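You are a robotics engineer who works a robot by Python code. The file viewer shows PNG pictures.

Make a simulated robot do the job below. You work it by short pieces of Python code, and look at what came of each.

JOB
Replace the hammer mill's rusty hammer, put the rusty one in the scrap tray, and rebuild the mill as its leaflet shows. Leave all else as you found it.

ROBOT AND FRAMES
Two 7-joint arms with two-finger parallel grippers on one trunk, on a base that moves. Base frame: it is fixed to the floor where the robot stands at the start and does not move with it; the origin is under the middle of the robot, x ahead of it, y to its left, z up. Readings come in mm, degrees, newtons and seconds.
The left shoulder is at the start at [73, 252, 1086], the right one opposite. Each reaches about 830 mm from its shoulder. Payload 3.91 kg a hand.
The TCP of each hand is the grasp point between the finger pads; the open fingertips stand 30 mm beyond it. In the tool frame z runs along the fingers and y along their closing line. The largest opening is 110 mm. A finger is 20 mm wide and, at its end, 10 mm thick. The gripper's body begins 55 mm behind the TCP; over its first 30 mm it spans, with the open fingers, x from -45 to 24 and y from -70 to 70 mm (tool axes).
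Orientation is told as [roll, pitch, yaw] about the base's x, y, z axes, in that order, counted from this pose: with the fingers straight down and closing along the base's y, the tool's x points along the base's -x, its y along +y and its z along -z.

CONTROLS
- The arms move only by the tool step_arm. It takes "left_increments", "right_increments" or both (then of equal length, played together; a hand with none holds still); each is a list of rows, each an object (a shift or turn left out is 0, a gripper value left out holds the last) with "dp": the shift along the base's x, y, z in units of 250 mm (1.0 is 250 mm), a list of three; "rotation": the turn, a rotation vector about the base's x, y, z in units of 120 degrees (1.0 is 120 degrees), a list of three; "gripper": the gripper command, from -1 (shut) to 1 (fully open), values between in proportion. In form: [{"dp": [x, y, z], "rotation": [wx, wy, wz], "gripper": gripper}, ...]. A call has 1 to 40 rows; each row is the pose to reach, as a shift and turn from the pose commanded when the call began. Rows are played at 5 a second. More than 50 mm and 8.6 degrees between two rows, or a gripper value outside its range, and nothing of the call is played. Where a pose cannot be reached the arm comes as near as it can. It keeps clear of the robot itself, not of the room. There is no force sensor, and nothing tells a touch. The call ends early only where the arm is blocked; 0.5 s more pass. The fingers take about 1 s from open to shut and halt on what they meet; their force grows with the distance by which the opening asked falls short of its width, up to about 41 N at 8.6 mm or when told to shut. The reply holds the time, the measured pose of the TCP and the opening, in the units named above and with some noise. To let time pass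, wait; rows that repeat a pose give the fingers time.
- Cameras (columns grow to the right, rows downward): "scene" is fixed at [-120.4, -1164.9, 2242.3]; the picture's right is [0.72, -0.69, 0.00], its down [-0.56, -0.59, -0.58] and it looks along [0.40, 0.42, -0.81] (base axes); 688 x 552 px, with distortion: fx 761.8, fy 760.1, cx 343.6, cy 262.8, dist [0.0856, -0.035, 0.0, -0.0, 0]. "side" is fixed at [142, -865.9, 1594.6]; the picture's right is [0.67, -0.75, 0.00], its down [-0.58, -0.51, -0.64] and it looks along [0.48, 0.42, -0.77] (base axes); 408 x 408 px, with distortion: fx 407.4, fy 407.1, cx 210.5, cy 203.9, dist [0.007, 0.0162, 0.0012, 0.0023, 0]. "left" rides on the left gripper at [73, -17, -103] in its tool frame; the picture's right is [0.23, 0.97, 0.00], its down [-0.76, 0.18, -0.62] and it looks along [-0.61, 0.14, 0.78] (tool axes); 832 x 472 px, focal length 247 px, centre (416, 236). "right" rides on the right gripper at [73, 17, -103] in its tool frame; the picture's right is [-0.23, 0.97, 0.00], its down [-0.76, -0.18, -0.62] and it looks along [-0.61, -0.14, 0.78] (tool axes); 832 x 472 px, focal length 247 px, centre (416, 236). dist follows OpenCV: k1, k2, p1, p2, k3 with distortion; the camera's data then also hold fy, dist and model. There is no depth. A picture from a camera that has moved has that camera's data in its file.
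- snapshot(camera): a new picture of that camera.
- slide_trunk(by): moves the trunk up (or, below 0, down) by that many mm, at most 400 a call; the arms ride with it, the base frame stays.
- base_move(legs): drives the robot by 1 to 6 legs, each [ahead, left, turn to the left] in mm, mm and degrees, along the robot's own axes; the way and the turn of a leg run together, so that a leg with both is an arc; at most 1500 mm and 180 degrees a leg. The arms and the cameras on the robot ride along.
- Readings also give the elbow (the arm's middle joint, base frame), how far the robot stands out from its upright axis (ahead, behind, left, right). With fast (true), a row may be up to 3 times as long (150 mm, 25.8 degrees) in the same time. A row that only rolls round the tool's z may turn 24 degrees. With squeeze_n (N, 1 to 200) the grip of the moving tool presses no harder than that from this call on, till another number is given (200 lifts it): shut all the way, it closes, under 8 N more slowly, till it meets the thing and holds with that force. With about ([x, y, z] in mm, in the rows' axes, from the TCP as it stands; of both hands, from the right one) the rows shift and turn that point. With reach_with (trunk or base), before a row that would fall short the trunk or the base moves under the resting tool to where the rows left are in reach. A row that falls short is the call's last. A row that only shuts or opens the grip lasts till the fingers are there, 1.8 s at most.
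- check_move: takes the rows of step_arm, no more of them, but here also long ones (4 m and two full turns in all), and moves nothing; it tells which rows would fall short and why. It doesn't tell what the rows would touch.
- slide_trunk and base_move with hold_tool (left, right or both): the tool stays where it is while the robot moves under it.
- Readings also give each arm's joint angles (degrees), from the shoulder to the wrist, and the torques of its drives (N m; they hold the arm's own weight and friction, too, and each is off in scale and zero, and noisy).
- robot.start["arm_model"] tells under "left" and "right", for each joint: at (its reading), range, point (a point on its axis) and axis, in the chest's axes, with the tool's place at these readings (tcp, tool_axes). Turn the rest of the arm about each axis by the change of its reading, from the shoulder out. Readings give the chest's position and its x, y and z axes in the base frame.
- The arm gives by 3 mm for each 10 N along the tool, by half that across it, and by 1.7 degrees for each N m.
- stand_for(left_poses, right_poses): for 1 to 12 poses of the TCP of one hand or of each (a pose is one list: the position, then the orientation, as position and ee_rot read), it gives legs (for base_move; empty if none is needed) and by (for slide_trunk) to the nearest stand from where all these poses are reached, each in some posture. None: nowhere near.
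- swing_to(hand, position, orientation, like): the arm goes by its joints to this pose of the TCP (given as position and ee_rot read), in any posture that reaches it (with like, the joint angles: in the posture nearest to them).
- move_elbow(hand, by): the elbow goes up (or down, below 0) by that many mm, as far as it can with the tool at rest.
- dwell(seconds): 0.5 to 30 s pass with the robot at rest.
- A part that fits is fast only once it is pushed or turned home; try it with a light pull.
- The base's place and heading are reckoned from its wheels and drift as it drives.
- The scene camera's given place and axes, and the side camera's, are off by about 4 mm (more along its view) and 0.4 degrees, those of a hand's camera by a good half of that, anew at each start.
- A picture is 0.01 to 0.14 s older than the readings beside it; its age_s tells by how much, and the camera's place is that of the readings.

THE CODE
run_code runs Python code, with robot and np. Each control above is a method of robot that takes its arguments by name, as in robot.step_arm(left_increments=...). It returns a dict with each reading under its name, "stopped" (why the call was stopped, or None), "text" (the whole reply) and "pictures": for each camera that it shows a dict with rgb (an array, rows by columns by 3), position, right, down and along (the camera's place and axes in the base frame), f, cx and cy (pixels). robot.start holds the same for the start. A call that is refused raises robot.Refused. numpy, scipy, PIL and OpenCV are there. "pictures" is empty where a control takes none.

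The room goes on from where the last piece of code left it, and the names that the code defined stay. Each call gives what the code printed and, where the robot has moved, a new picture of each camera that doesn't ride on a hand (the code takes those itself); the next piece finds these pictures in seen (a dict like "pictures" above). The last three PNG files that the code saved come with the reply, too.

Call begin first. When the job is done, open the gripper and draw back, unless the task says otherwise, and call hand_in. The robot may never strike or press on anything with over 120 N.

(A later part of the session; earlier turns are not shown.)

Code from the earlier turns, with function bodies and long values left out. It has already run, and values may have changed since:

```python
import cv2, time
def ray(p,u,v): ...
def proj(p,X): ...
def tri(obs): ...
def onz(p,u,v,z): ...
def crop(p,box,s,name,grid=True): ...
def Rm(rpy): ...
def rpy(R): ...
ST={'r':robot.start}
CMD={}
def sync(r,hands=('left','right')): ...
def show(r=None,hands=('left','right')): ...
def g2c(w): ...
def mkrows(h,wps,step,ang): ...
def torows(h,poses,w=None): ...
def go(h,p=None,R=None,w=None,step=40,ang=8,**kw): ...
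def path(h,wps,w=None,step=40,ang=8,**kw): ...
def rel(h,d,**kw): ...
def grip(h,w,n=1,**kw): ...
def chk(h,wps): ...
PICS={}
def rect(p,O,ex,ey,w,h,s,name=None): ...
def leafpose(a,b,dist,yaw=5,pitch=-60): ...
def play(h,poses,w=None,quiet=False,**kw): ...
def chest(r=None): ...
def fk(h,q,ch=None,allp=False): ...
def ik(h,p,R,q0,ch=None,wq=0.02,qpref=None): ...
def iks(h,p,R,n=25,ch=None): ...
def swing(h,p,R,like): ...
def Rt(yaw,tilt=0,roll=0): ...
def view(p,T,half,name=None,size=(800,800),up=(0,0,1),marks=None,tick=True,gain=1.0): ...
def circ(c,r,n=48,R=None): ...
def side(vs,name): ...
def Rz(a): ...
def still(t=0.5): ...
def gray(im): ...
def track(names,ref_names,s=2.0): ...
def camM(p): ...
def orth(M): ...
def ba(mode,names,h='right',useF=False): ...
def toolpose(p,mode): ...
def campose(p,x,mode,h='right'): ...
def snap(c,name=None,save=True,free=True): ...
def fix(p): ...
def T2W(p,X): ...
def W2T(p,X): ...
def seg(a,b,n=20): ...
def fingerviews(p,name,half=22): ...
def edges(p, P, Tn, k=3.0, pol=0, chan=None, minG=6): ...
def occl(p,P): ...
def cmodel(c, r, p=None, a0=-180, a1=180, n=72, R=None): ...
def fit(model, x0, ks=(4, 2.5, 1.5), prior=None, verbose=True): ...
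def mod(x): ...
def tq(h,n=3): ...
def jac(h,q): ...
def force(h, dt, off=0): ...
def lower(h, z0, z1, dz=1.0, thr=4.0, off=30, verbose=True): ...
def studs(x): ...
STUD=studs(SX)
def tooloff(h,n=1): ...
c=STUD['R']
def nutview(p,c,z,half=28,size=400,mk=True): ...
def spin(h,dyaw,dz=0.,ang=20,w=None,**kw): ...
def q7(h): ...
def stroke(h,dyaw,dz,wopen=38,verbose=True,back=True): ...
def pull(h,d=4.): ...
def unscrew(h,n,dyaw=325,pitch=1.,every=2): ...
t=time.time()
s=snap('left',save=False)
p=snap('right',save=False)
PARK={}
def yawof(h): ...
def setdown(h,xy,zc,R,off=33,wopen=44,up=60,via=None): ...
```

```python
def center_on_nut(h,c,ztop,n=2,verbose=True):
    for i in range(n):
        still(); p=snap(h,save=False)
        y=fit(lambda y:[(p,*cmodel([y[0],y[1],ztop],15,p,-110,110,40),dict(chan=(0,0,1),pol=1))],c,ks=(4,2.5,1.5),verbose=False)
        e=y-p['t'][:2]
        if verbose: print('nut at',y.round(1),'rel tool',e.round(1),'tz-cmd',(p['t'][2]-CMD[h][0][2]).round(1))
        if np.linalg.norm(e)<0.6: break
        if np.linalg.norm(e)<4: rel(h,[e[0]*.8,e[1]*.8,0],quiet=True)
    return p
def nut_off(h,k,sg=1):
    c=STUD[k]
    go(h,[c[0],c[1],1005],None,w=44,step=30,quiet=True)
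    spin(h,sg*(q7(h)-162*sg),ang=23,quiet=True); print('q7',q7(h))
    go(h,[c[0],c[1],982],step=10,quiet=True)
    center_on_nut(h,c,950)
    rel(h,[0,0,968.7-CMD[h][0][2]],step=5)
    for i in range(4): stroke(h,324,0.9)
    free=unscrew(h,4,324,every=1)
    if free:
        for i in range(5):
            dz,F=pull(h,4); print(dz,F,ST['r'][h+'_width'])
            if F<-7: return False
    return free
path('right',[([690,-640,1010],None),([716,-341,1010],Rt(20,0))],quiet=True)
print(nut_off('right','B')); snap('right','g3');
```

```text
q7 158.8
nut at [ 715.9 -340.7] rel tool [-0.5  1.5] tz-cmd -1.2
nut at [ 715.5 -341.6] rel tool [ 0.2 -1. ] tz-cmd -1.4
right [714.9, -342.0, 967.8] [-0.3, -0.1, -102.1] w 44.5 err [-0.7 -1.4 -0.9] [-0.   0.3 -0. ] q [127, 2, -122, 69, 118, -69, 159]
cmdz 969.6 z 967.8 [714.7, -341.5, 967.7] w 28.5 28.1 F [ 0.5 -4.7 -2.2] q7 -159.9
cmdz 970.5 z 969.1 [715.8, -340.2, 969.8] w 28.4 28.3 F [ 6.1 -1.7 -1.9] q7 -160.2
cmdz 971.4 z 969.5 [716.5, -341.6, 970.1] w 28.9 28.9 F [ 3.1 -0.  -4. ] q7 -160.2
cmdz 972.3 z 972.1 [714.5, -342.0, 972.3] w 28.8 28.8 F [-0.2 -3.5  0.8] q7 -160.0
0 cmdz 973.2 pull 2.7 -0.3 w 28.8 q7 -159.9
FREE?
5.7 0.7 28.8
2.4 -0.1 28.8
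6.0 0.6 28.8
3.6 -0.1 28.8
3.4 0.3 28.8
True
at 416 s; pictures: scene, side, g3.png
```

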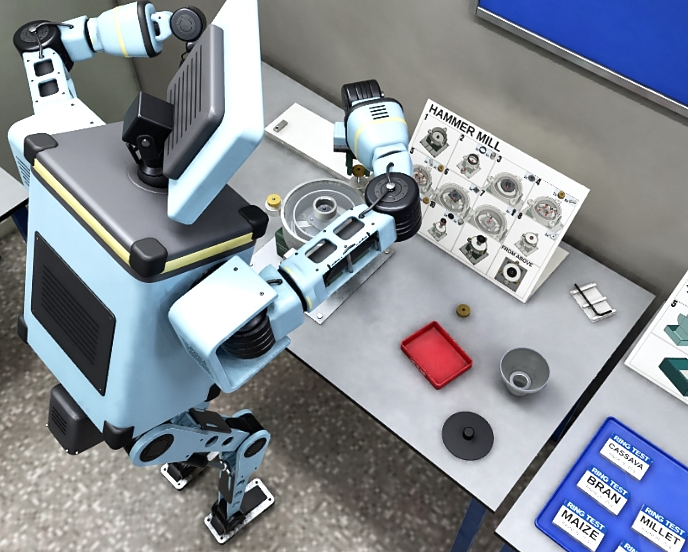

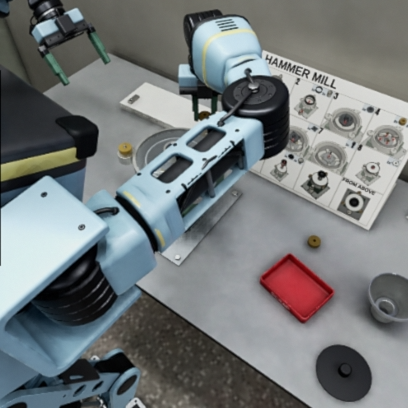

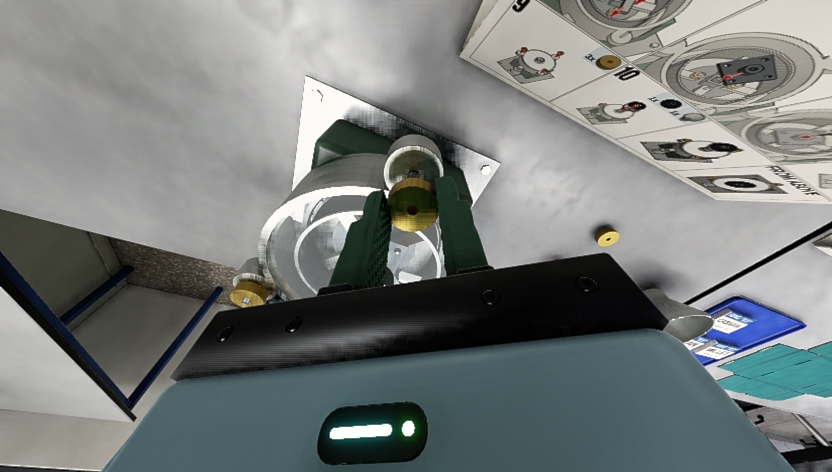

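```python
rel('right',[0,0,20],quiet=True); spin('right',-222,quiet=True)
PARK['B']=setdown('right',(710,-625),814,Rt(0,0),via=[([700,-610,1010],Rt(0,0))])
go('left',[590,20,1080],Rt(-90,30),quiet=True)
path('right',[([690,-600,1010],None),([533,-259,1010],Rt(20,0))],quiet=True)
def nut_off(h,k,sg=1,n0=2):
    c=STUD[k]
    go(h,[c[0],c[1],1005],None,w=44,step=30,quiet=True)
    spin(h,sg*(q7(h)-162*sg),ang=23,quiet=True); print('q7',q7(h))
    go(h,[c[0],c[1],982],step=10,quiet=True)
    center_on_nut(h,c,950)
    rel(h,[0,0,968.7-CMD[h][0][2]],step=5)
    for i in range(n0): stroke(h,324,0.9)
    free=unscrew(h,5,324,every=1)
    if free:
        for i in range(5):
            dz,F=pull(h,4); print(dz,F,ST['r'][h+'_width'])
            if F<-7: return False
    return free
print(nut_off('right','L')); snap('right','g3');
```

```text
contact 811.0 [-0.2 -0.4  3.3]
q7 156.3
nut at [ 532.2 -259.6] rel tool [0.6 0.3] tz-cmd -0.5
nut at [ 531.7 -258.2] rel tool [0.1 0.1] tz-cmd -0.6
right [531.7, -258.1, 969.2] [-0.3, 0.2, -66.9] w 43.7 err [-1.4  0.6  0.5] [0.1 0.4 0.2] q [139, -7, -119, 99, 116, -57, 158]
cmdz 969.6 z 969.3 [532.7, -258.4, 970.1] w 28.4 28.0 F [ 4.   0.4 -2.8] q7 -159.5
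cmdz 970.5 z 968.6 [532.5, -259.4, 969.9] w 28.7 28.7 F [-0.4 -4.4 -3.6] q7 -158.9
0 cmdz 971.4 pull 0.0 -9.8 w 28.9 q7 -158.8
1 cmdz 972.3 pull 0.0 -10.7 w 28.8 q7 -159.3
2 cmdz 973.2 pull 2.2 -3.2 w 28.5 q7 -159.0
3 cmdz 974.1 pull 3.0 0.1 w 28.0 q7 -159.3
FREE?
4.0 -0.4 28.0
3.6 0.2 28.0
5.5 0.4 28.0
3.6 0.2 28.0
4.5 -0.0 28.0
True
at 516 s; pictures: scene, side, g3.png
```

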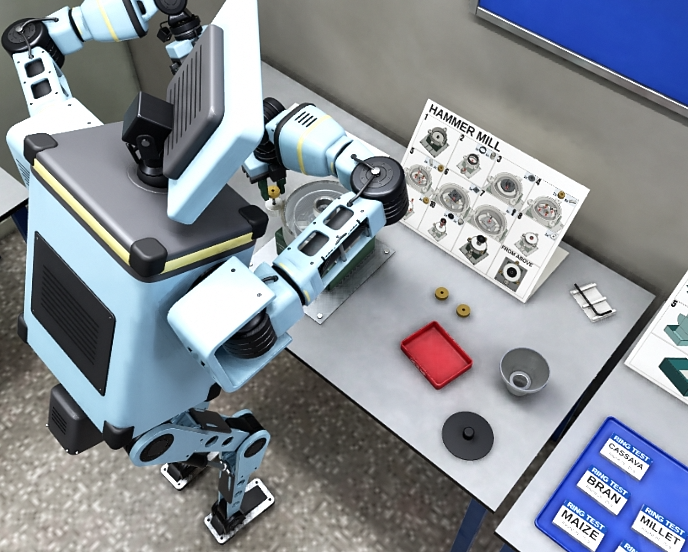

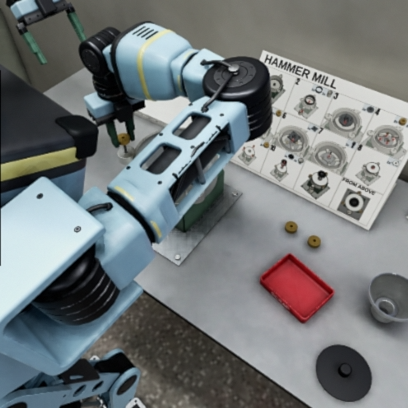

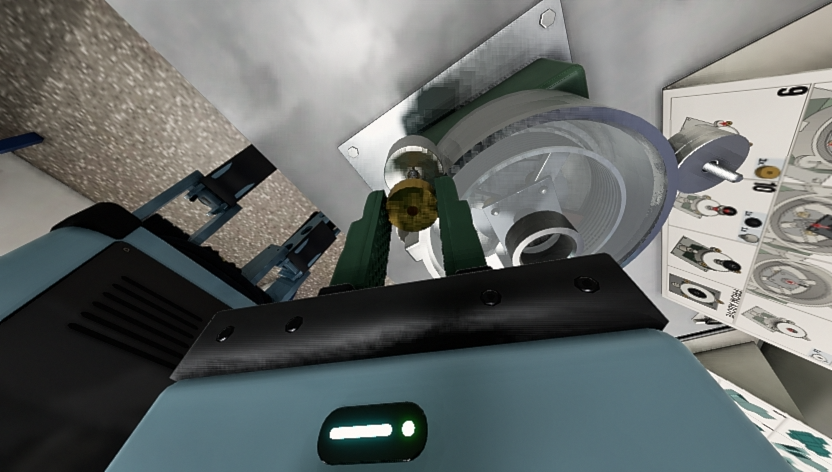

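```python
rel('right',[0,0,20],quiet=True); spin('right',-240,quiet=True)
PARK['L']=setdown('right',(710,-560),813,Rt(0,0),via=[([700,-600,1010],Rt(0,0))])
path('right',[([680,-640,1000],None),([600,-660,1010],Rt(90,45))],quiet=True)
go('left',[600.5,-353,1040],Rt(-90,0),w=80); still(); a=snap('left','cv0')
spin('left',90,quiet=True); still(); b=snap('left','cv1',False)
x=fit(lambda x:[(p,*cmodel(x[:3],x[3],p,-100,100),dict()) for p in (a,b)],[600.5,-353,958,25.5],ks=(3,2,1.5))
side([view(p,[600.5,-353,945],45,size=(600,600),marks=[circ(x[:3],x[3],24)]) for p in(a,b)],'a.png')
```

```text
contact 810.0 [-0.2 -0.7  5.7]
left [603.4, -356.1, 1040.1] [0.0, 0.3, -90.2] w 79.5 err [ 2.9 -3.1  0.1] [ 0.3 -0.  -0.2] q [117, 10, -89, 94, 96, -92, -6]
[ 600.04 -352.93  955.18   26.46] [(62, 0.15), (70, 0.17)]
at 544 s; pictures: scene, side, cv0.png, a.png
```

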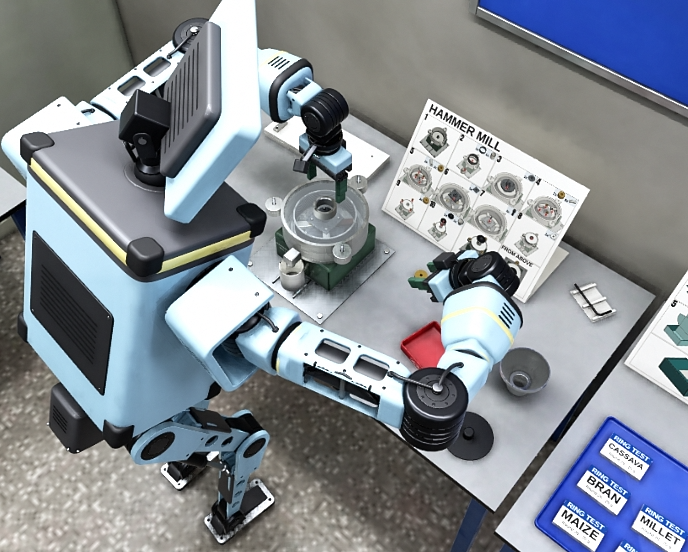

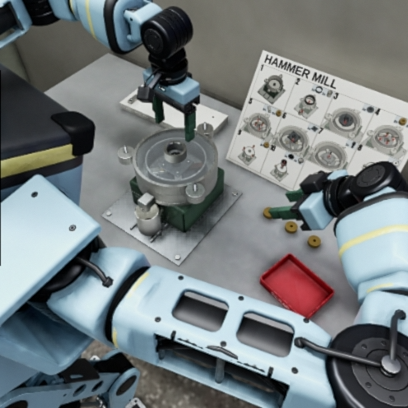

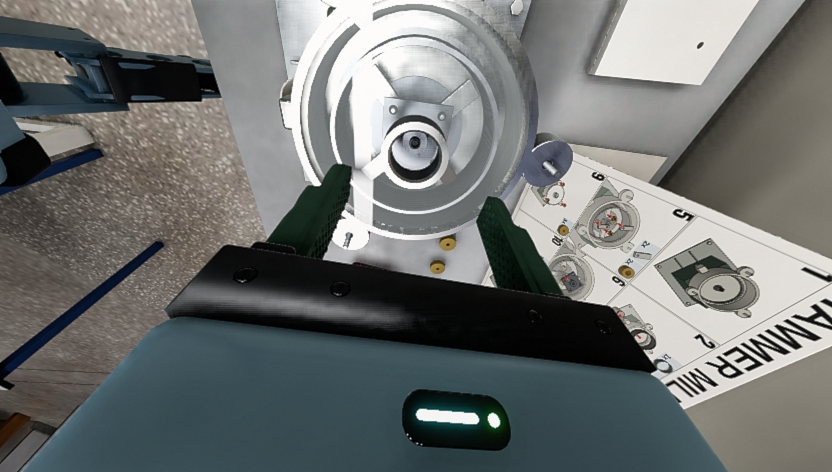

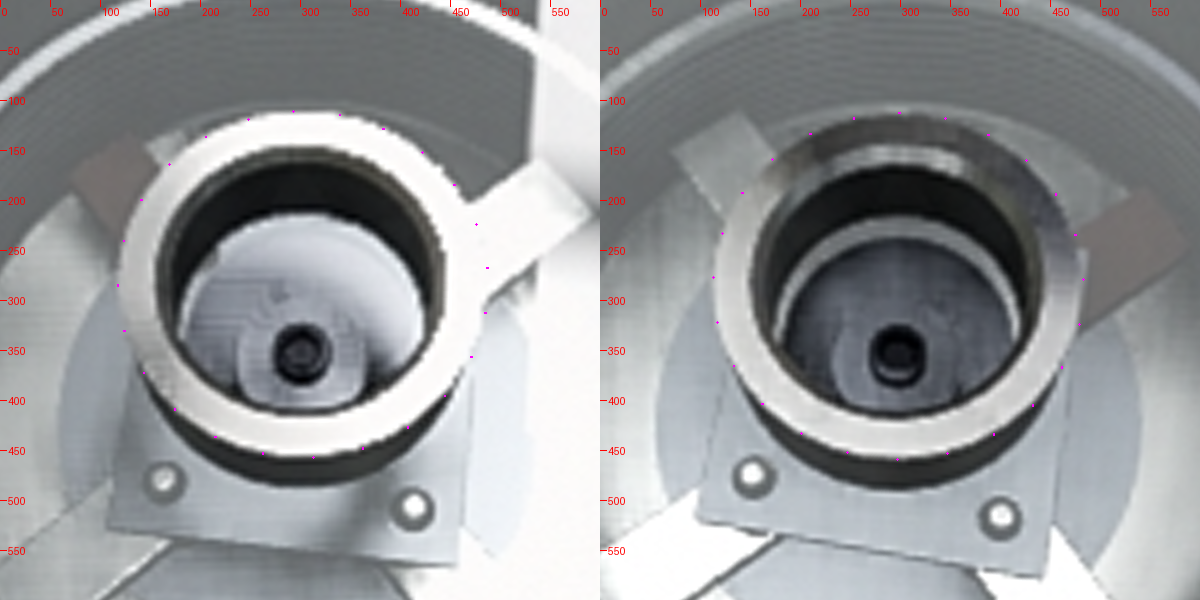

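```python
spin('left',-90,quiet=True)
go('left',[599.5,-352,990],step=15,w=70)
for i in range(2):
    still(); p=snap('left',save=False)
    y=fit(lambda y:[(p,*cmodel([y[0],y[1],956],y[2],p,-100,100),dict())],[600.3,-353,26.2],ks=(3,2,1.5)); e=y[:2]-p['t'][:2]; print(e.round(1),(p['t']-CMD['left'][0]).round(1))
    if np.linalg.norm(e)<0.6: break
    rel('left',[e[0]*.8,e[1]*.8,0],quiet=True)
rel('left',[0,0,968-CMD['left'][0][2]],step=5)
grip('left',0,squeeze_n=200); still(); snap('left','cvg0'); COV0=(CMD['left'][0].copy(),CMD['left'][1].copy())
for i in range(3):
    dz,F=pull('left',3); print(dz,F,ST['r']['left_width'])
    if F<-14: break
s=snap('right',save=False); view(s,[600,-353,935],140,'a.png',size=(1000,600),gain=1.2);
```

```text
left [601.2, -353.7, 991.2] [-0.2, -0.1, -90.0] w 69.6 err [ 1.7 -1.7  1.2] [-0.1  0.2 -0. ] q [112, 11, -92, 96, 91, -88, -5]
[ 600.28 -353.67   26.39] [(56, 0.07)]
[-1.1 -0.5] [ 1.9 -1.2  0.7]
[ 600.29 -353.63   26.42] [(57, 0.08)]
[-1.1 -0.5] [ 2.8 -0.7  0.7]
left [598.2, -355.1, 968.7] [-0.2, 0.0, -90.1] w 69.6 err [ 0.5 -2.3  0.7] [ 0.   0.2 -0.1] q [110, 11, -94, 96, 89, -86, -5]
left [598.2, -355.1, 968.5] [-0.2, 0.0, -90.1] w 51.0 err [ 0.5 -2.3  0.5] [ 0.   0.2 -0.1] q [110, 11, -94, 96, 89, -86, -5]
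0.9 -3.3 51.0
3.7 -0.2 51.0
1.6 0.1 51.0
at 557 s; pictures: scene, side, cvg0.png, a.png
```

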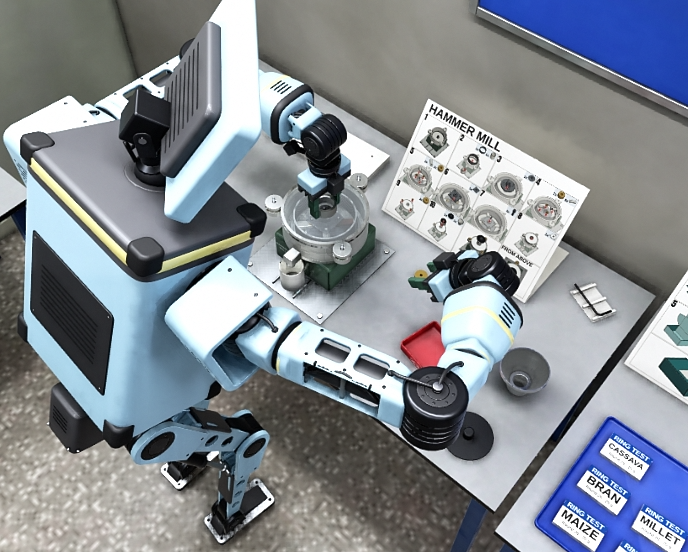

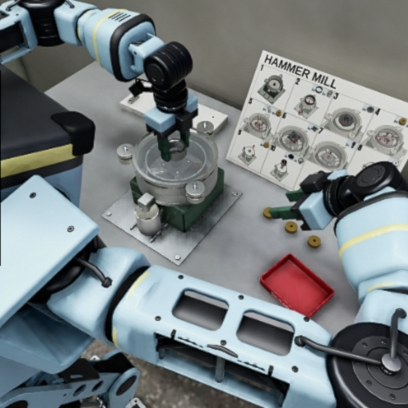

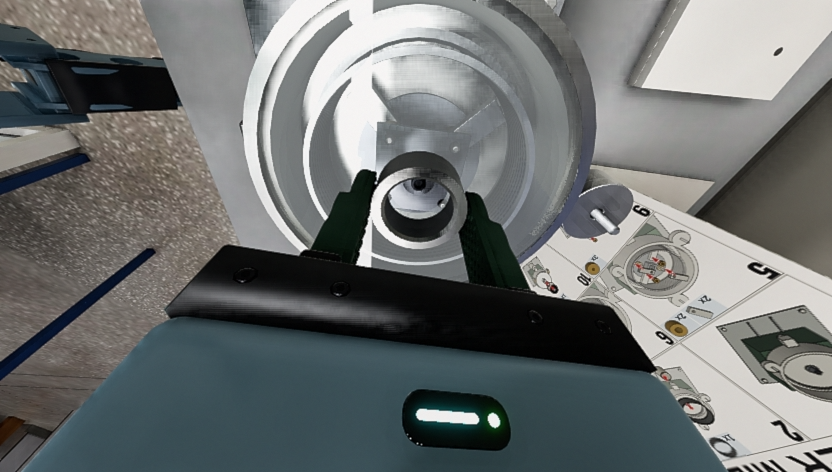

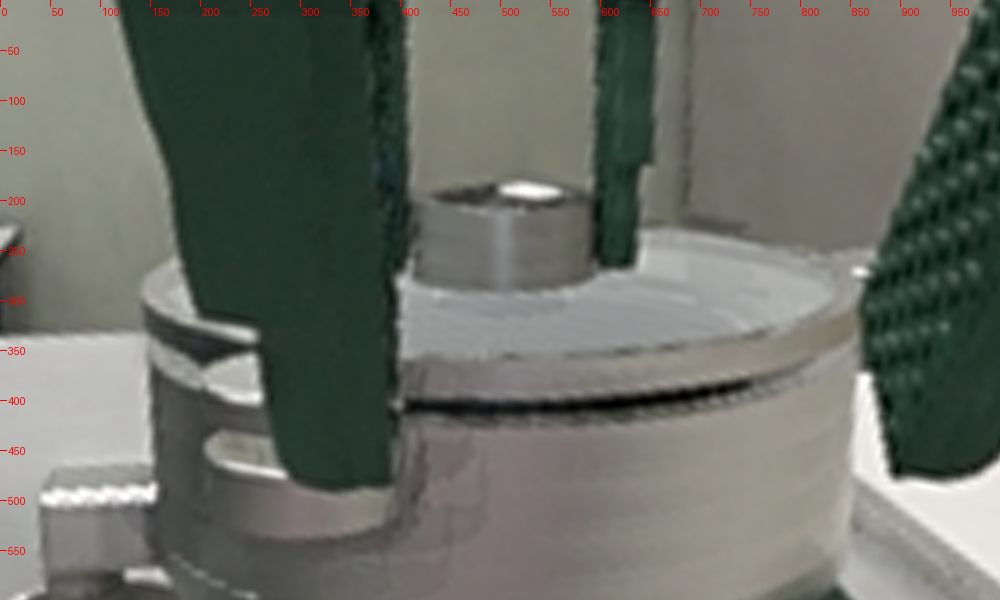

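```python
grip('right',110,quiet=True)
go('right',[600,-600,985],Rt(90,55)); still()
s1=snap('right',save=False); 
for i in range(3):
    dz,F=pull('left',3); print(dz,F,ST['r']['left_width'])
    if F<-10: break
s2=snap('right',save=False); snap('left','cvg1',False)
view(s1,[600,-353,935],140,'a.png',size=(1100,500),gain=1.2);view(s2,[600,-353,935],140,'b.png',size=(1100,500),gain=1.2);
```

```text
right [598.8, -601.4, 983.9] [0.3, -55.0, 89.7] w 109.4 err [-1.2 -1.4 -1.1] [ 0.   0.2 -0.1] q [112, 72, -108, 106, 144, -53, -84]
3.6 -0.1 51.0
3.2 -0.1 51.0
4.8 0.2 51.0
at 565 s; pictures: scene, side, a.png, b.png
```

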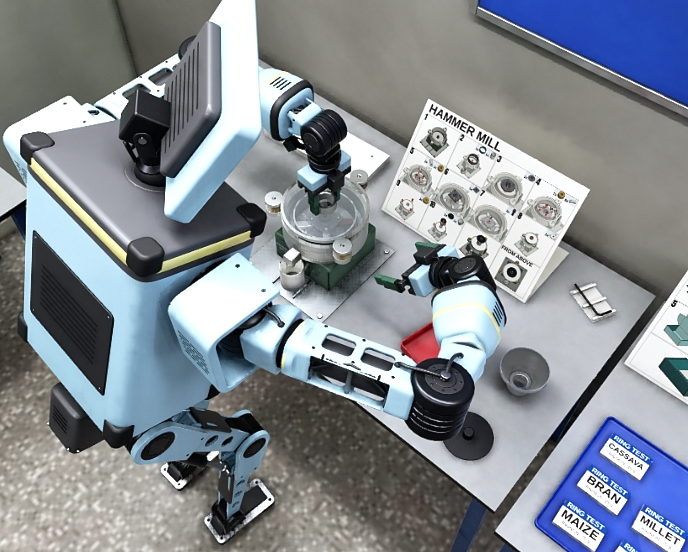

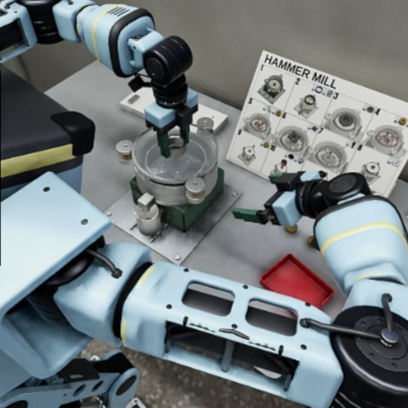

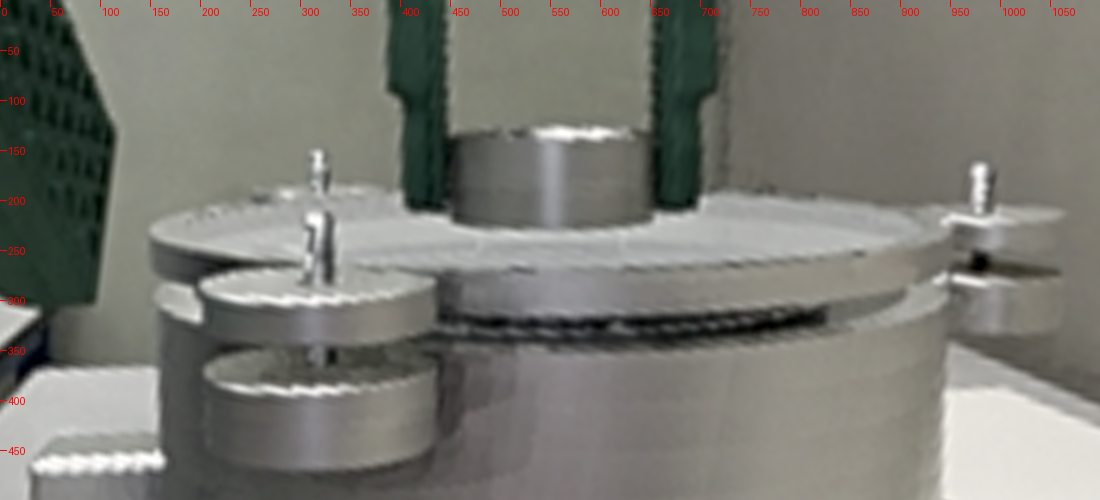

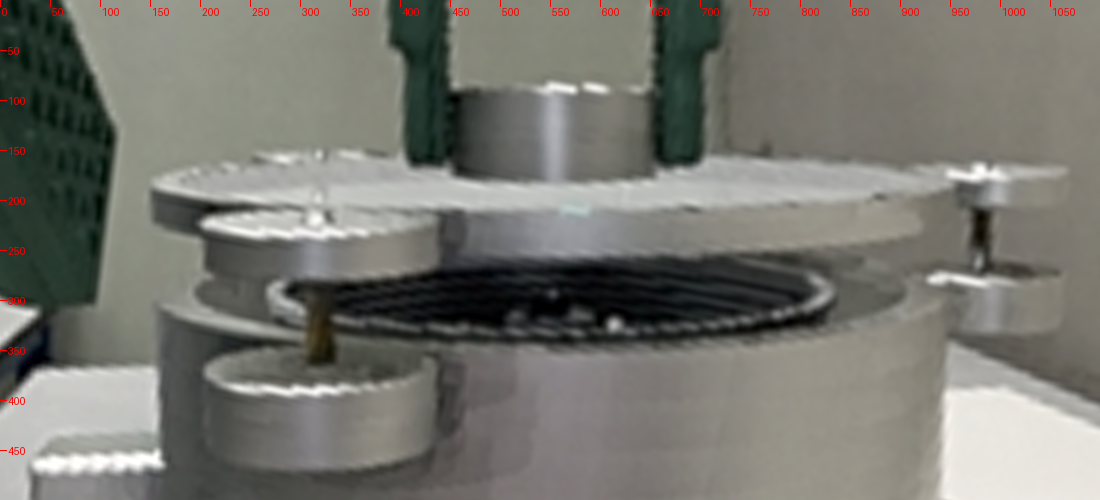

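```python
rel('left',[0,0,12],step=2,quiet=True); still(); snap('left','cvg2',False); s3=snap('right','cvs2',False); print(CMD['left'][0],ST['r']['left_position'])
rel('left',[0,0,25],step=6,quiet=True); still(); s4=snap('right',save=False)
view(s3,[600,-353,945],140,'a.png',size=(1100,500),gain=1.2); view(s4,[600,-353,955],140,'b.png',size=(1100,500),gain=1.2)
path('left',[([600,-353,1040],None),([540,-10,1040],None),([540,-10,850],None)],step=20)
zz,F=lower('left',826,812,off=42,thr=3.5)
snap('left','g3');
```

```text
[ 597.74397922 -352.82172363  998.        ] [599.8, -354.0, 998.7]
left [542.8, -9.6, 851.1] [-0.2, 0.0, -90.1] w 51.0 err [2.8 0.4 1.1] [ 0.   0.2 -0.1] q [96, 68, -100, 120, 72, -72, -34]
(825.0, 824.9, [-0.1, 0.1, 0.0])
(824.0, 824.7, [-0.3, 0.1, 0.9])
(823.0, 822.5, [-0.2, 0.0, 0.4])
(822.0, 822.2, [-0.2, 0.1, 0.5])
(821.0, 822.1, [-0.3, 0.2, 0.9])
(820.0, 821.7, [-0.3, 0.1, 0.7])
(819.0, 821.7, [-0.4, 0.4, 3.4])
(818.0, 821.7, [-0.7, 0.5, 6.1])
at 585 s; pictures: scene, side, a.png, b.png, g3.png
```

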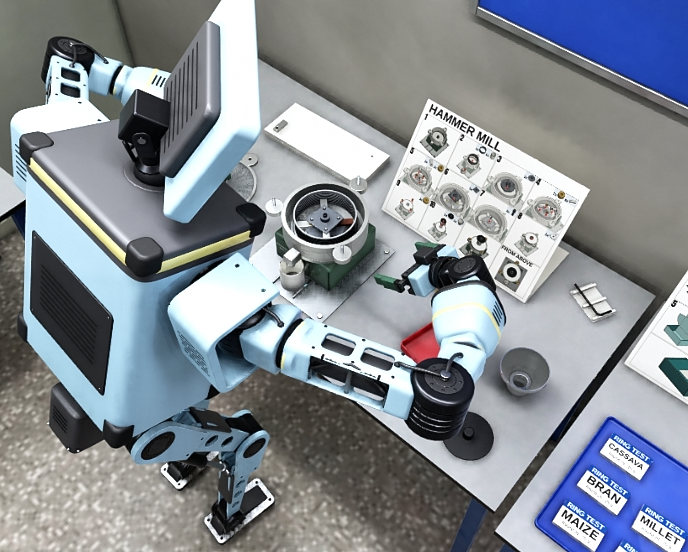

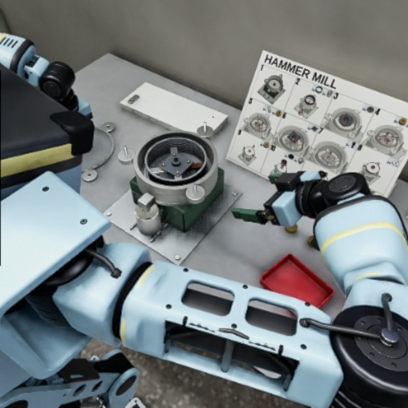

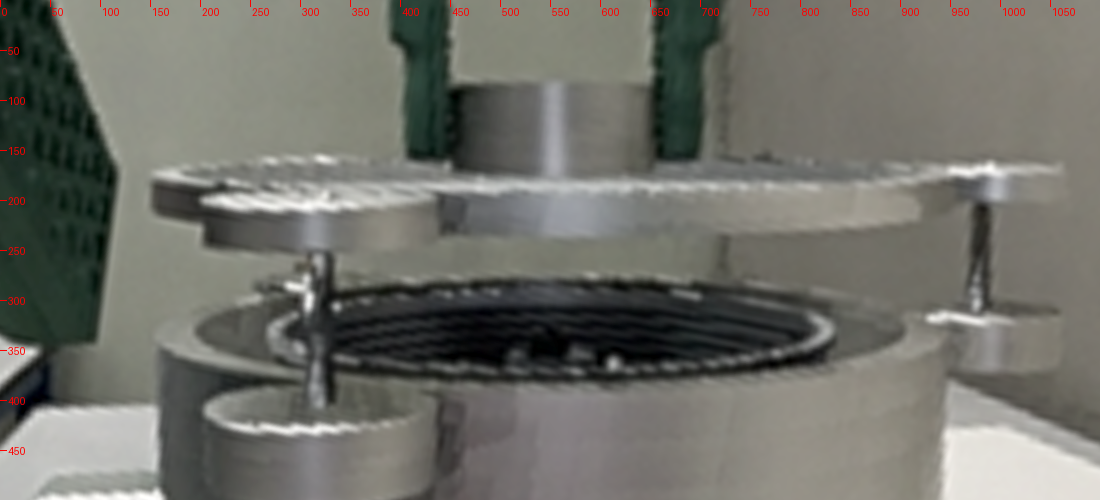

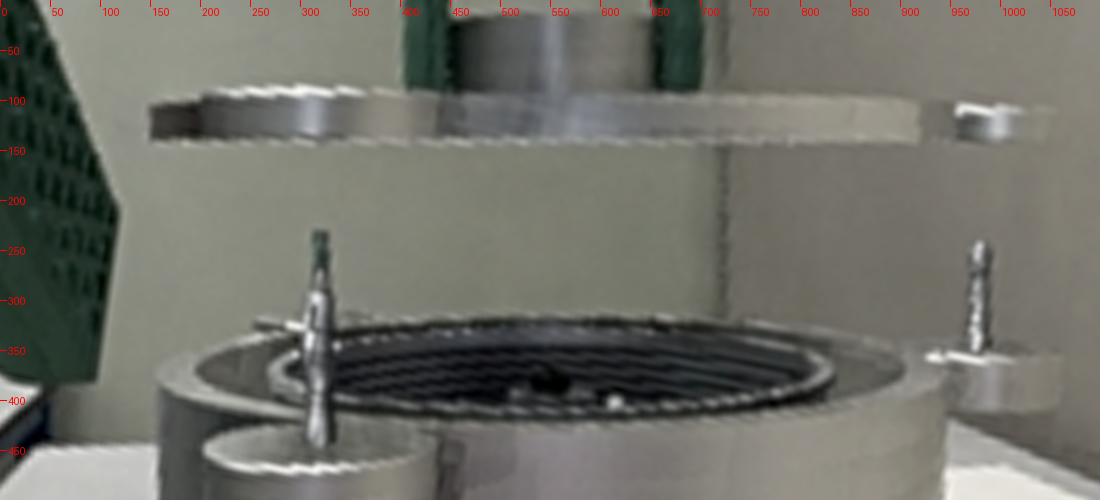

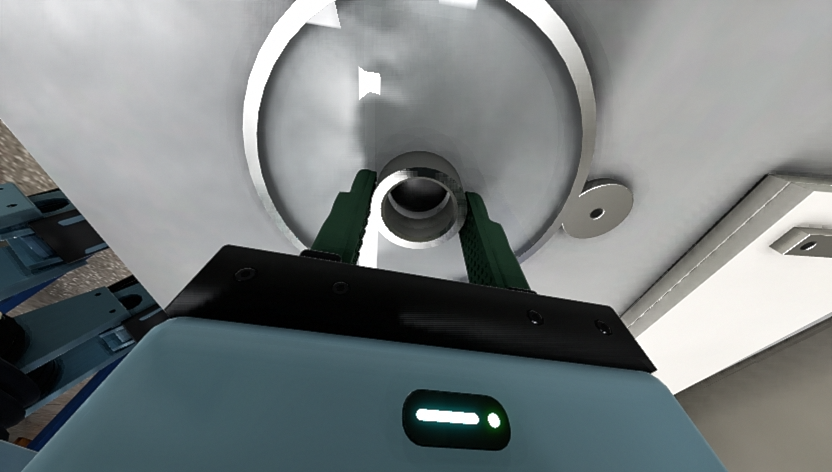

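```python
PICS['cvpark_held']=PICS['g3']
go('left',[540,-10,820],quiet=True); PARK['cover']=(CMD['left'][0].copy(),CMD['left'][1].copy()); grip('left',70,quiet=True); snap('left','cvpark_open',False)
rel('left',[0,0,80],step=15,quiet=True); go('left',[560,-10,1050],Rt(-60,0),quiet=True)
path('right',[([600,-560,1040],Rt(90,20)),([600.3,-353,1010],Rt(90,0))],quiet=True)
go('right',[600.3,-353,995],step=10)
RP=[]
for i,d in enumerate((0,90,-180,-90)):
    if d: spin('right',d,quiet=True)
    still(); RP.append(snap('right',f'ro{i}',False))
side([view(p,[600.3,-353,900],85,size=(700,700),gain=1.3) for p in RP[:2]],'a.png');side([view(p,[600.3,-353,900],85,size=(700,700),gain=1.3) for p in RP[2:]],'b.png')
```

```text
right [599.9, -352.5, 994.3] [0.1, 0.1, 90.0] w 109.4 err [-0.4  0.5 -0.7] [-0.1  0.1 -0. ] q [133, 12, -116, 101, 109, -67, -10]
at 600 s; pictures: scene, side, a.png, b.png
```

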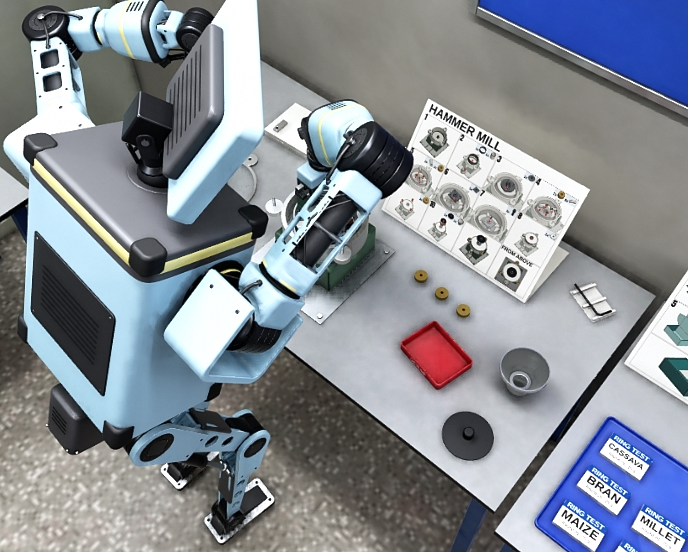

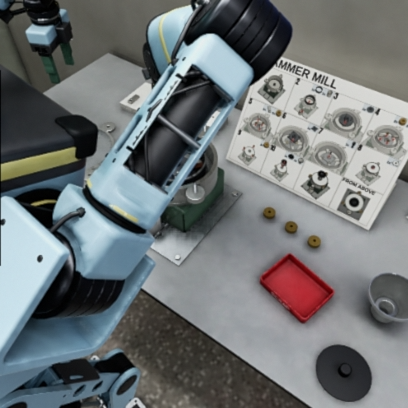

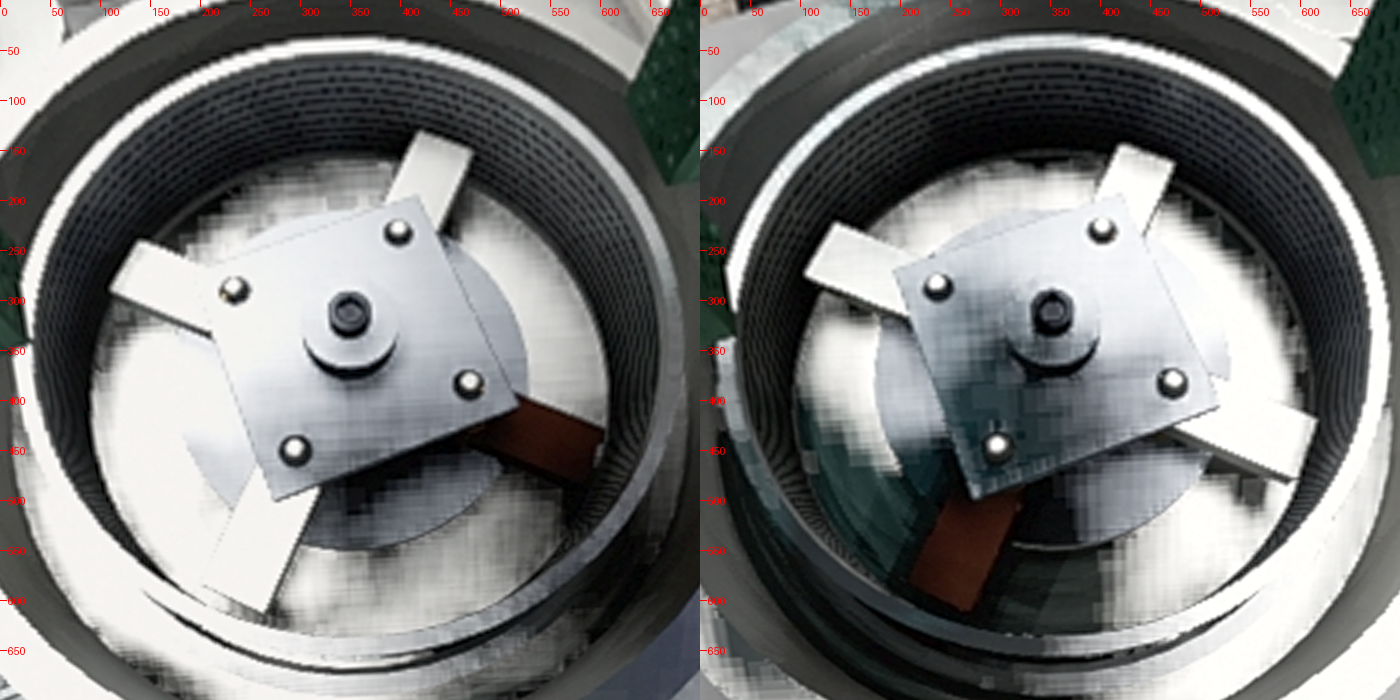

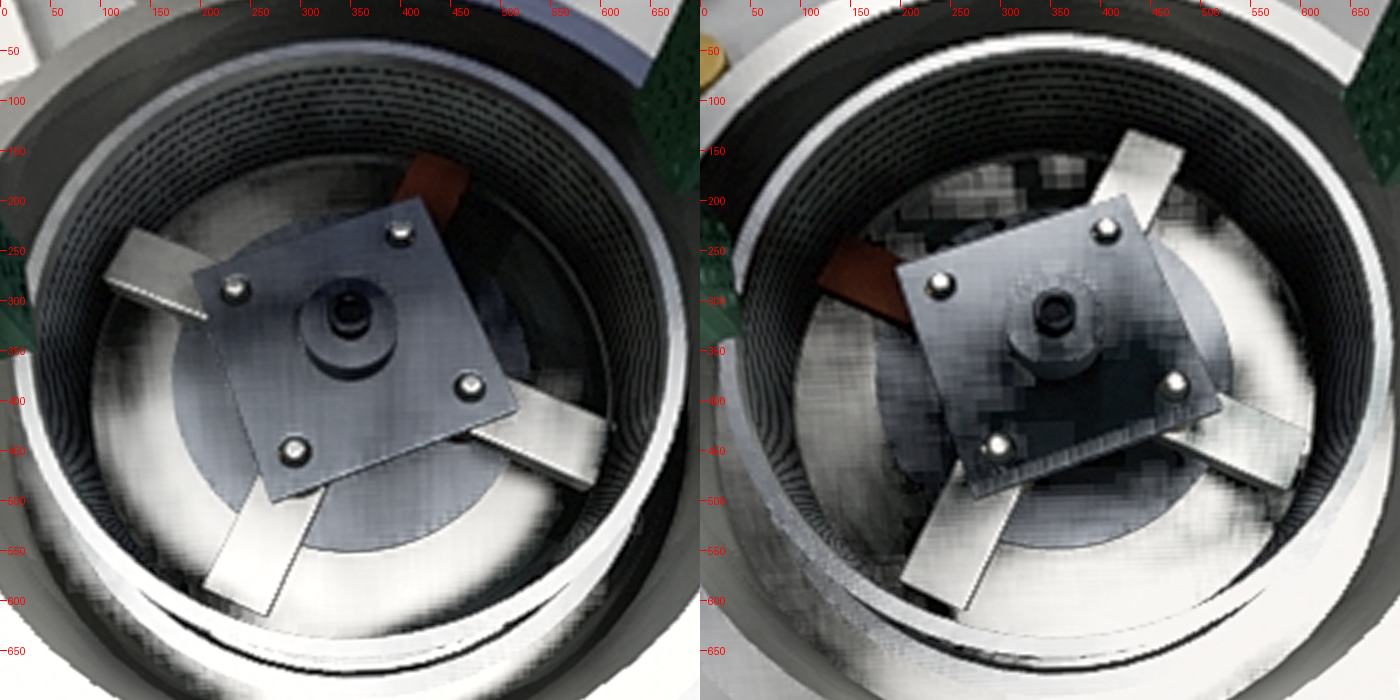

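```python
VR=[view(p,[600.3,-353,900],85,size=(700,700)) for p in RP]
def T4(*uv): return tri([(v,*x) for v,x in zip(VR,uv) if x is not None])
print('screw',T4((348,311),(353,310),(349,312),(355,311)))
print('pin rusty',T4((470,383),(297,446),(401,232),(241,283)))
print('pin 2',T4((398,230),(472,381),(234,288),(299,444)))
print('pin 3',T4((234,289),(403,229),(295,450),(476,383)))
print('pin 4',T4((296,449),(238,285),(471,385),(407,228)))
print('corner rusty',T4((519,405),(275,497),(420,197),(196,266)))
print('corner 2',T4((417,195),(519,404),(193,271),(277,497)))
print('corner 3',T4(None,(421,195),(273,502),(523,407)))
print('corner 4',T4((275,500),(193,269),(519,409),(425,194)))
print('rusty end a',T4((604,431),(266,611),(417,150),(118,283)))
print('rusty end b',T4((590,482),(208,582),(471,169),(146,237)))
print('h2 end',T4((421,129),(617,418),(106,272),(263,606)),T4((475,149),(600,474),(134,226),(201,579)))
print('h3 end',T4((110,286),(421,143),(266,612),(613,435)),T4((139,239),(477,162),(206,584),(597,487)))
SCR=fit(lambda x:[(p,*cmodel(x[:3],x[3],p,-100,100),dict()) for p in RP],[600.3,-353,925,75],ks=(4,3,1.5))
DISC=fit(lambda x:[(p,*cmodel(x[:3],x[3],p,130,230),dict()) for p in RP],[600.3,-353,878,46],ks=(4,3,1.5))
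side([view(p,[600.3,-353,915],18,size=(350,350),gain=1.8) for p in RP],'a.png')
```

```text
screw (array([ 599.8, -352.6,  923.6]), [[-0.7, -0.9], [-2.0, -1.0], [-0.0, 0.7], [-2.3, 1.2]])
pin rusty (array([ 622.7, -371.7,  910.8]), [[-2.2, -0.6], [-2.4, -0.5], [-0.4, -0.0], [-2.6, 1.0]])
pin 2 (array([ 618.4, -329.8,  911. ]), [[-1.8, -1.0], [-2.2, -1.1], [1.3, -0.4], [-2.7, 2.6]])
pin 3 (array([ 576.6, -334.1,  910.3]), [[-2.1, -1.5], [-3.4, -1.2], [-0.3, 0.5], [-3.8, 2.2]])
pin 4 (array([ 581. , -375.9,  910.8]), [[-2.6, -0.8], [-3.1, -1.2], [-0.7, -0.1], [-3.2, 2.0]])
corner rusty (array([ 632.1, -379.3,  909.3]), [[-2.1, -0.4], [-3.5, -0.4], [-1.0, -0.9], [-1.4, 1.7]])
corner 2 (array([ 626. , -320.7,  909.1]), [[-2.4, -0.6], [-1.5, -0.7], [-0.6, 1.3], [-4.9, -0.1]])
corner 3 (array([ 567.2, -326.5,  908.3]), [[-3.2, -2.3], [-1.6, 0.2], [-2.6, 2.2]])
corner 4 (array([ 573.5, -385.2,  908.9]), [[-4.1, -0.3], [-1.6, 0.0], [-0.3, -1.0], [-2.6, 1.2]])
rusty end a (array([ 653.7, -387. ,  895.4]), [[-1.8, -2.4], [-0.8, -0.2], [2.7, 1.0], [-2.8, 1.1]])
rusty end b (array([ 644.5, -398.3,  896.3]), [[-5.8, 0.6], [-1.5, 0.9], [-1.2, -1.3], [-3.1, -0.3]])
h2 end (array([ 634. , -299.4,  904.7]), [[-2.4, -0.7], [-3.9, -0.2], [-2.1, 0.2], [-4.2, 0.7]]) (array([ 645.5, -308.2,  904.1]), [[-4.3, -2.0], [-5.4, 2.2], [-2.0, -0.6], [-3.0, 0.6]])
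h3 end (array([ 546. , -318.5,  897. ]), [[-2.5, -0.2], [-0.8, -0.5], [-3.6, 2.7], [-5.9, -1.9]]) (array([ 555.3, -307. ,  897.6]), [[-4.2, -1.9], [-5.4, -2.1], [-4.0, 2.2], [-9.6, 1.7]])
[ 599.49 -352.85  926.79   71.47] [(64, 0.23), (64, 0.58), (64, 0.12), (63, 0.43)]
[ 599.92 -352.85  884.64   45.77] [(58, 0.37), (48, 0.47), (57, 0.08), (54, 0.19)]
at 600 s; pictures: a.png
```

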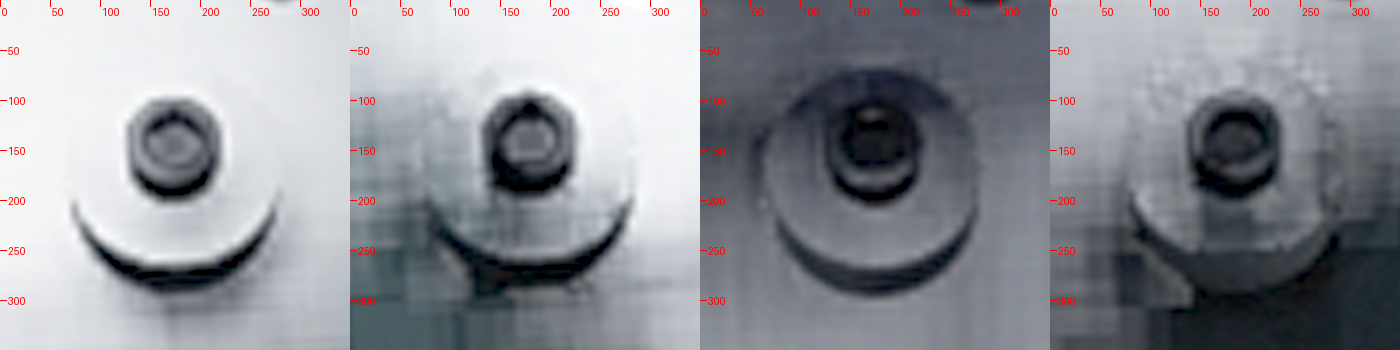

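```python
MC=np.array([599.8,-352.7])
go('right',[*MC,965],w=50,step=8); RQ=[]
for i,d in enumerate((0,90,90,90)):
    if d: spin('right',d,quiet=True)
    still(); RQ.append(snap('right',f'rq{i}',False))
VQ=[view(p,[*MC,920],14,size=(350,350),gain=1.8) for p in RQ]; side(VQ,'a.png')
spin('right',-90,quiet=True)
grip('right',0,quiet=True); 
zz,F=lower('right',958,950,dz=0.7,off=30,thr=3.5); rel('right',[0,0,10])
print([ (p['t']-p['cmd'][0]).round(1) for p in RQ])
```

```text
right [597.7, -351.9, 963.9] [-0.2, -0.1, -90.1] w 50.2 err [-2.1  0.8 -1.1] [-0.1  0.2 -0.1] q [145, 2, -133, 101, 124, -50, 163]
(957.3, 957.2, [0.2, 0.0, -0.4])
(956.6, 957.1, [-0.1, -0.1, 0.1])
(955.9, 955.6, [-0.3, -0.4, 0.8])
(955.2, 955.7, [0.0, -0.0, 0.0])
(954.5, 953.8, [-1.5, 0.8, 2.6])
(953.8, 953.8, [-0.8, -0.4, 5.5])
right [599.1, -353.7, 963.6] [0.0, 0.3, 89.7] w 0.0 err [-0.7 -1.  -0.2] [-0.3  0.  -0.3] q [128, 13, -113, 101, 102, -69, -7]
[array([-2.3, -0.3, -1.1]), array([-0.9, -0.7, -0.2]), array([-1.7,  0.3, -1.7]), array([-1.3, -0. , -1.6])]
at 619 s; pictures: scene, side, a.png
```

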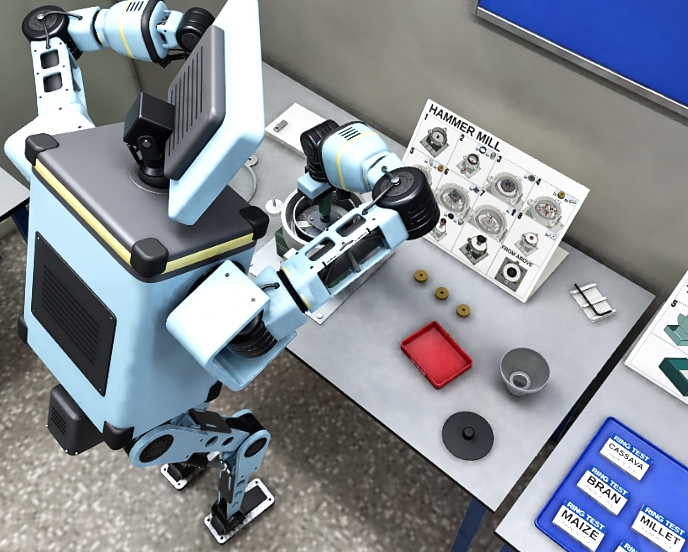

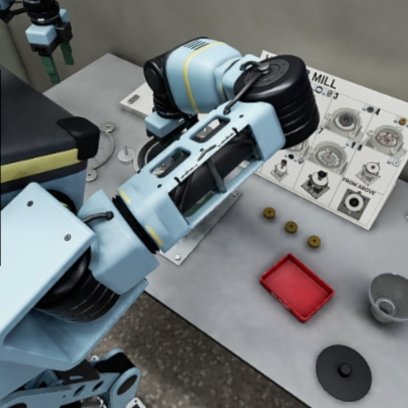

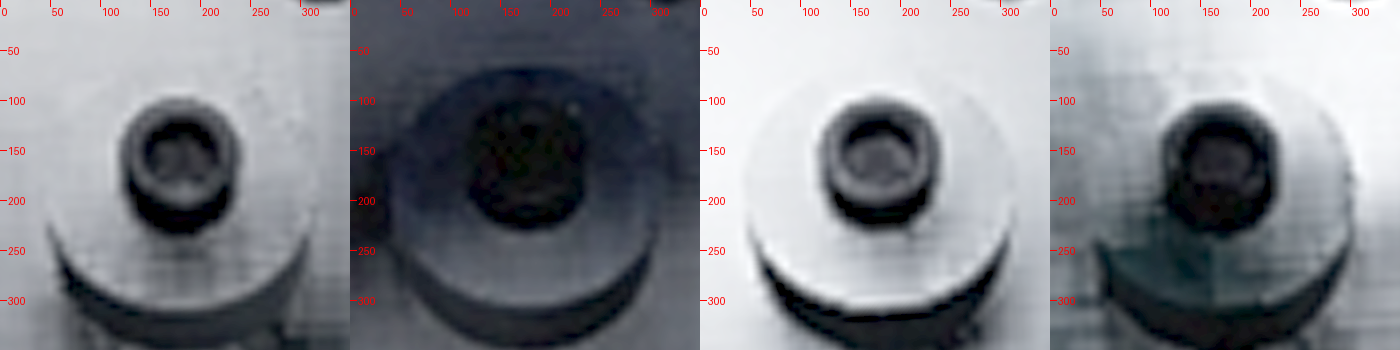

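```python
grip('right',20,quiet=True); spin('right',-120,quiet=True)
go('right',[MC[0]+1,MC[1],950.2],step=4); still(); a=snap('right',save=False)
tfree=tq('right',4)
grip('right',0,squeeze_n=200); t0=tq('right',4); print((t0-tfree).round(2))
for i in range(8):
    r=spin('right',3 if i<4 else 8,quiet=True); t=tq('right',3); print(round(yawof('right'),1),ST['r']['right_ee_rot'],ST['r']['right_width'],(t-t0)[4:].round(2))
b=snap('right',save=False)
side([view(p,[*MC,910],70,size=(600,600),up=(1,0,0),gain=1.3) for p in(a,b)],'a.png')
```

```text
right [600.5, -352.9, 948.0] [-0.3, 0.0, -30.3] w 20.2 err [-0.3 -0.2 -2.2] [-0.3  0.2 -0.3] q [135, 7, -125, 100, 111, -57, 109]
right [600.4, -352.1, 948.5] [-0.3, 0.0, -30.3] w 8.8 err [-0.4  0.6 -1.7] [-0.3  0.2 -0.3] q [135, 7, -125, 100, 111, -57, 109]
[-0.28  0.22 -0.57  0.46  0.1  -0.31  0.01]
-27.0 [-0.1, -0.2, -27.2] 8.8 [ 0.18 -0.13 -0.02]
-24.0 [0.0, -0.1, -24.1] 8.7 [-0.12  0.25 -0.03]
-21.0 [0.0, -0.2, -21.2] 8.7 [ 0.36  0.55 -0.06]
-18.0 [-0.1, -0.3, -18.2] 8.7 [ 0.36  0.57 -0.03]
-10.0 [-0.1, -0.3, -10.2] 8.7 [ 0.36  0.64 -0.03]
-2.0 [-0.2, -0.3, -2.1] 8.7 [-0.13  0.28 -0.01]
6.0 [0.1, -0.3, 6.0] 8.7 [ 0.17 -0.13 -0.01]
14.0 [0.0, -0.1, 13.9] 8.7 [ 0.26 -0.19 -0.02]
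at 643 s; pictures: scene, side, a.png
```

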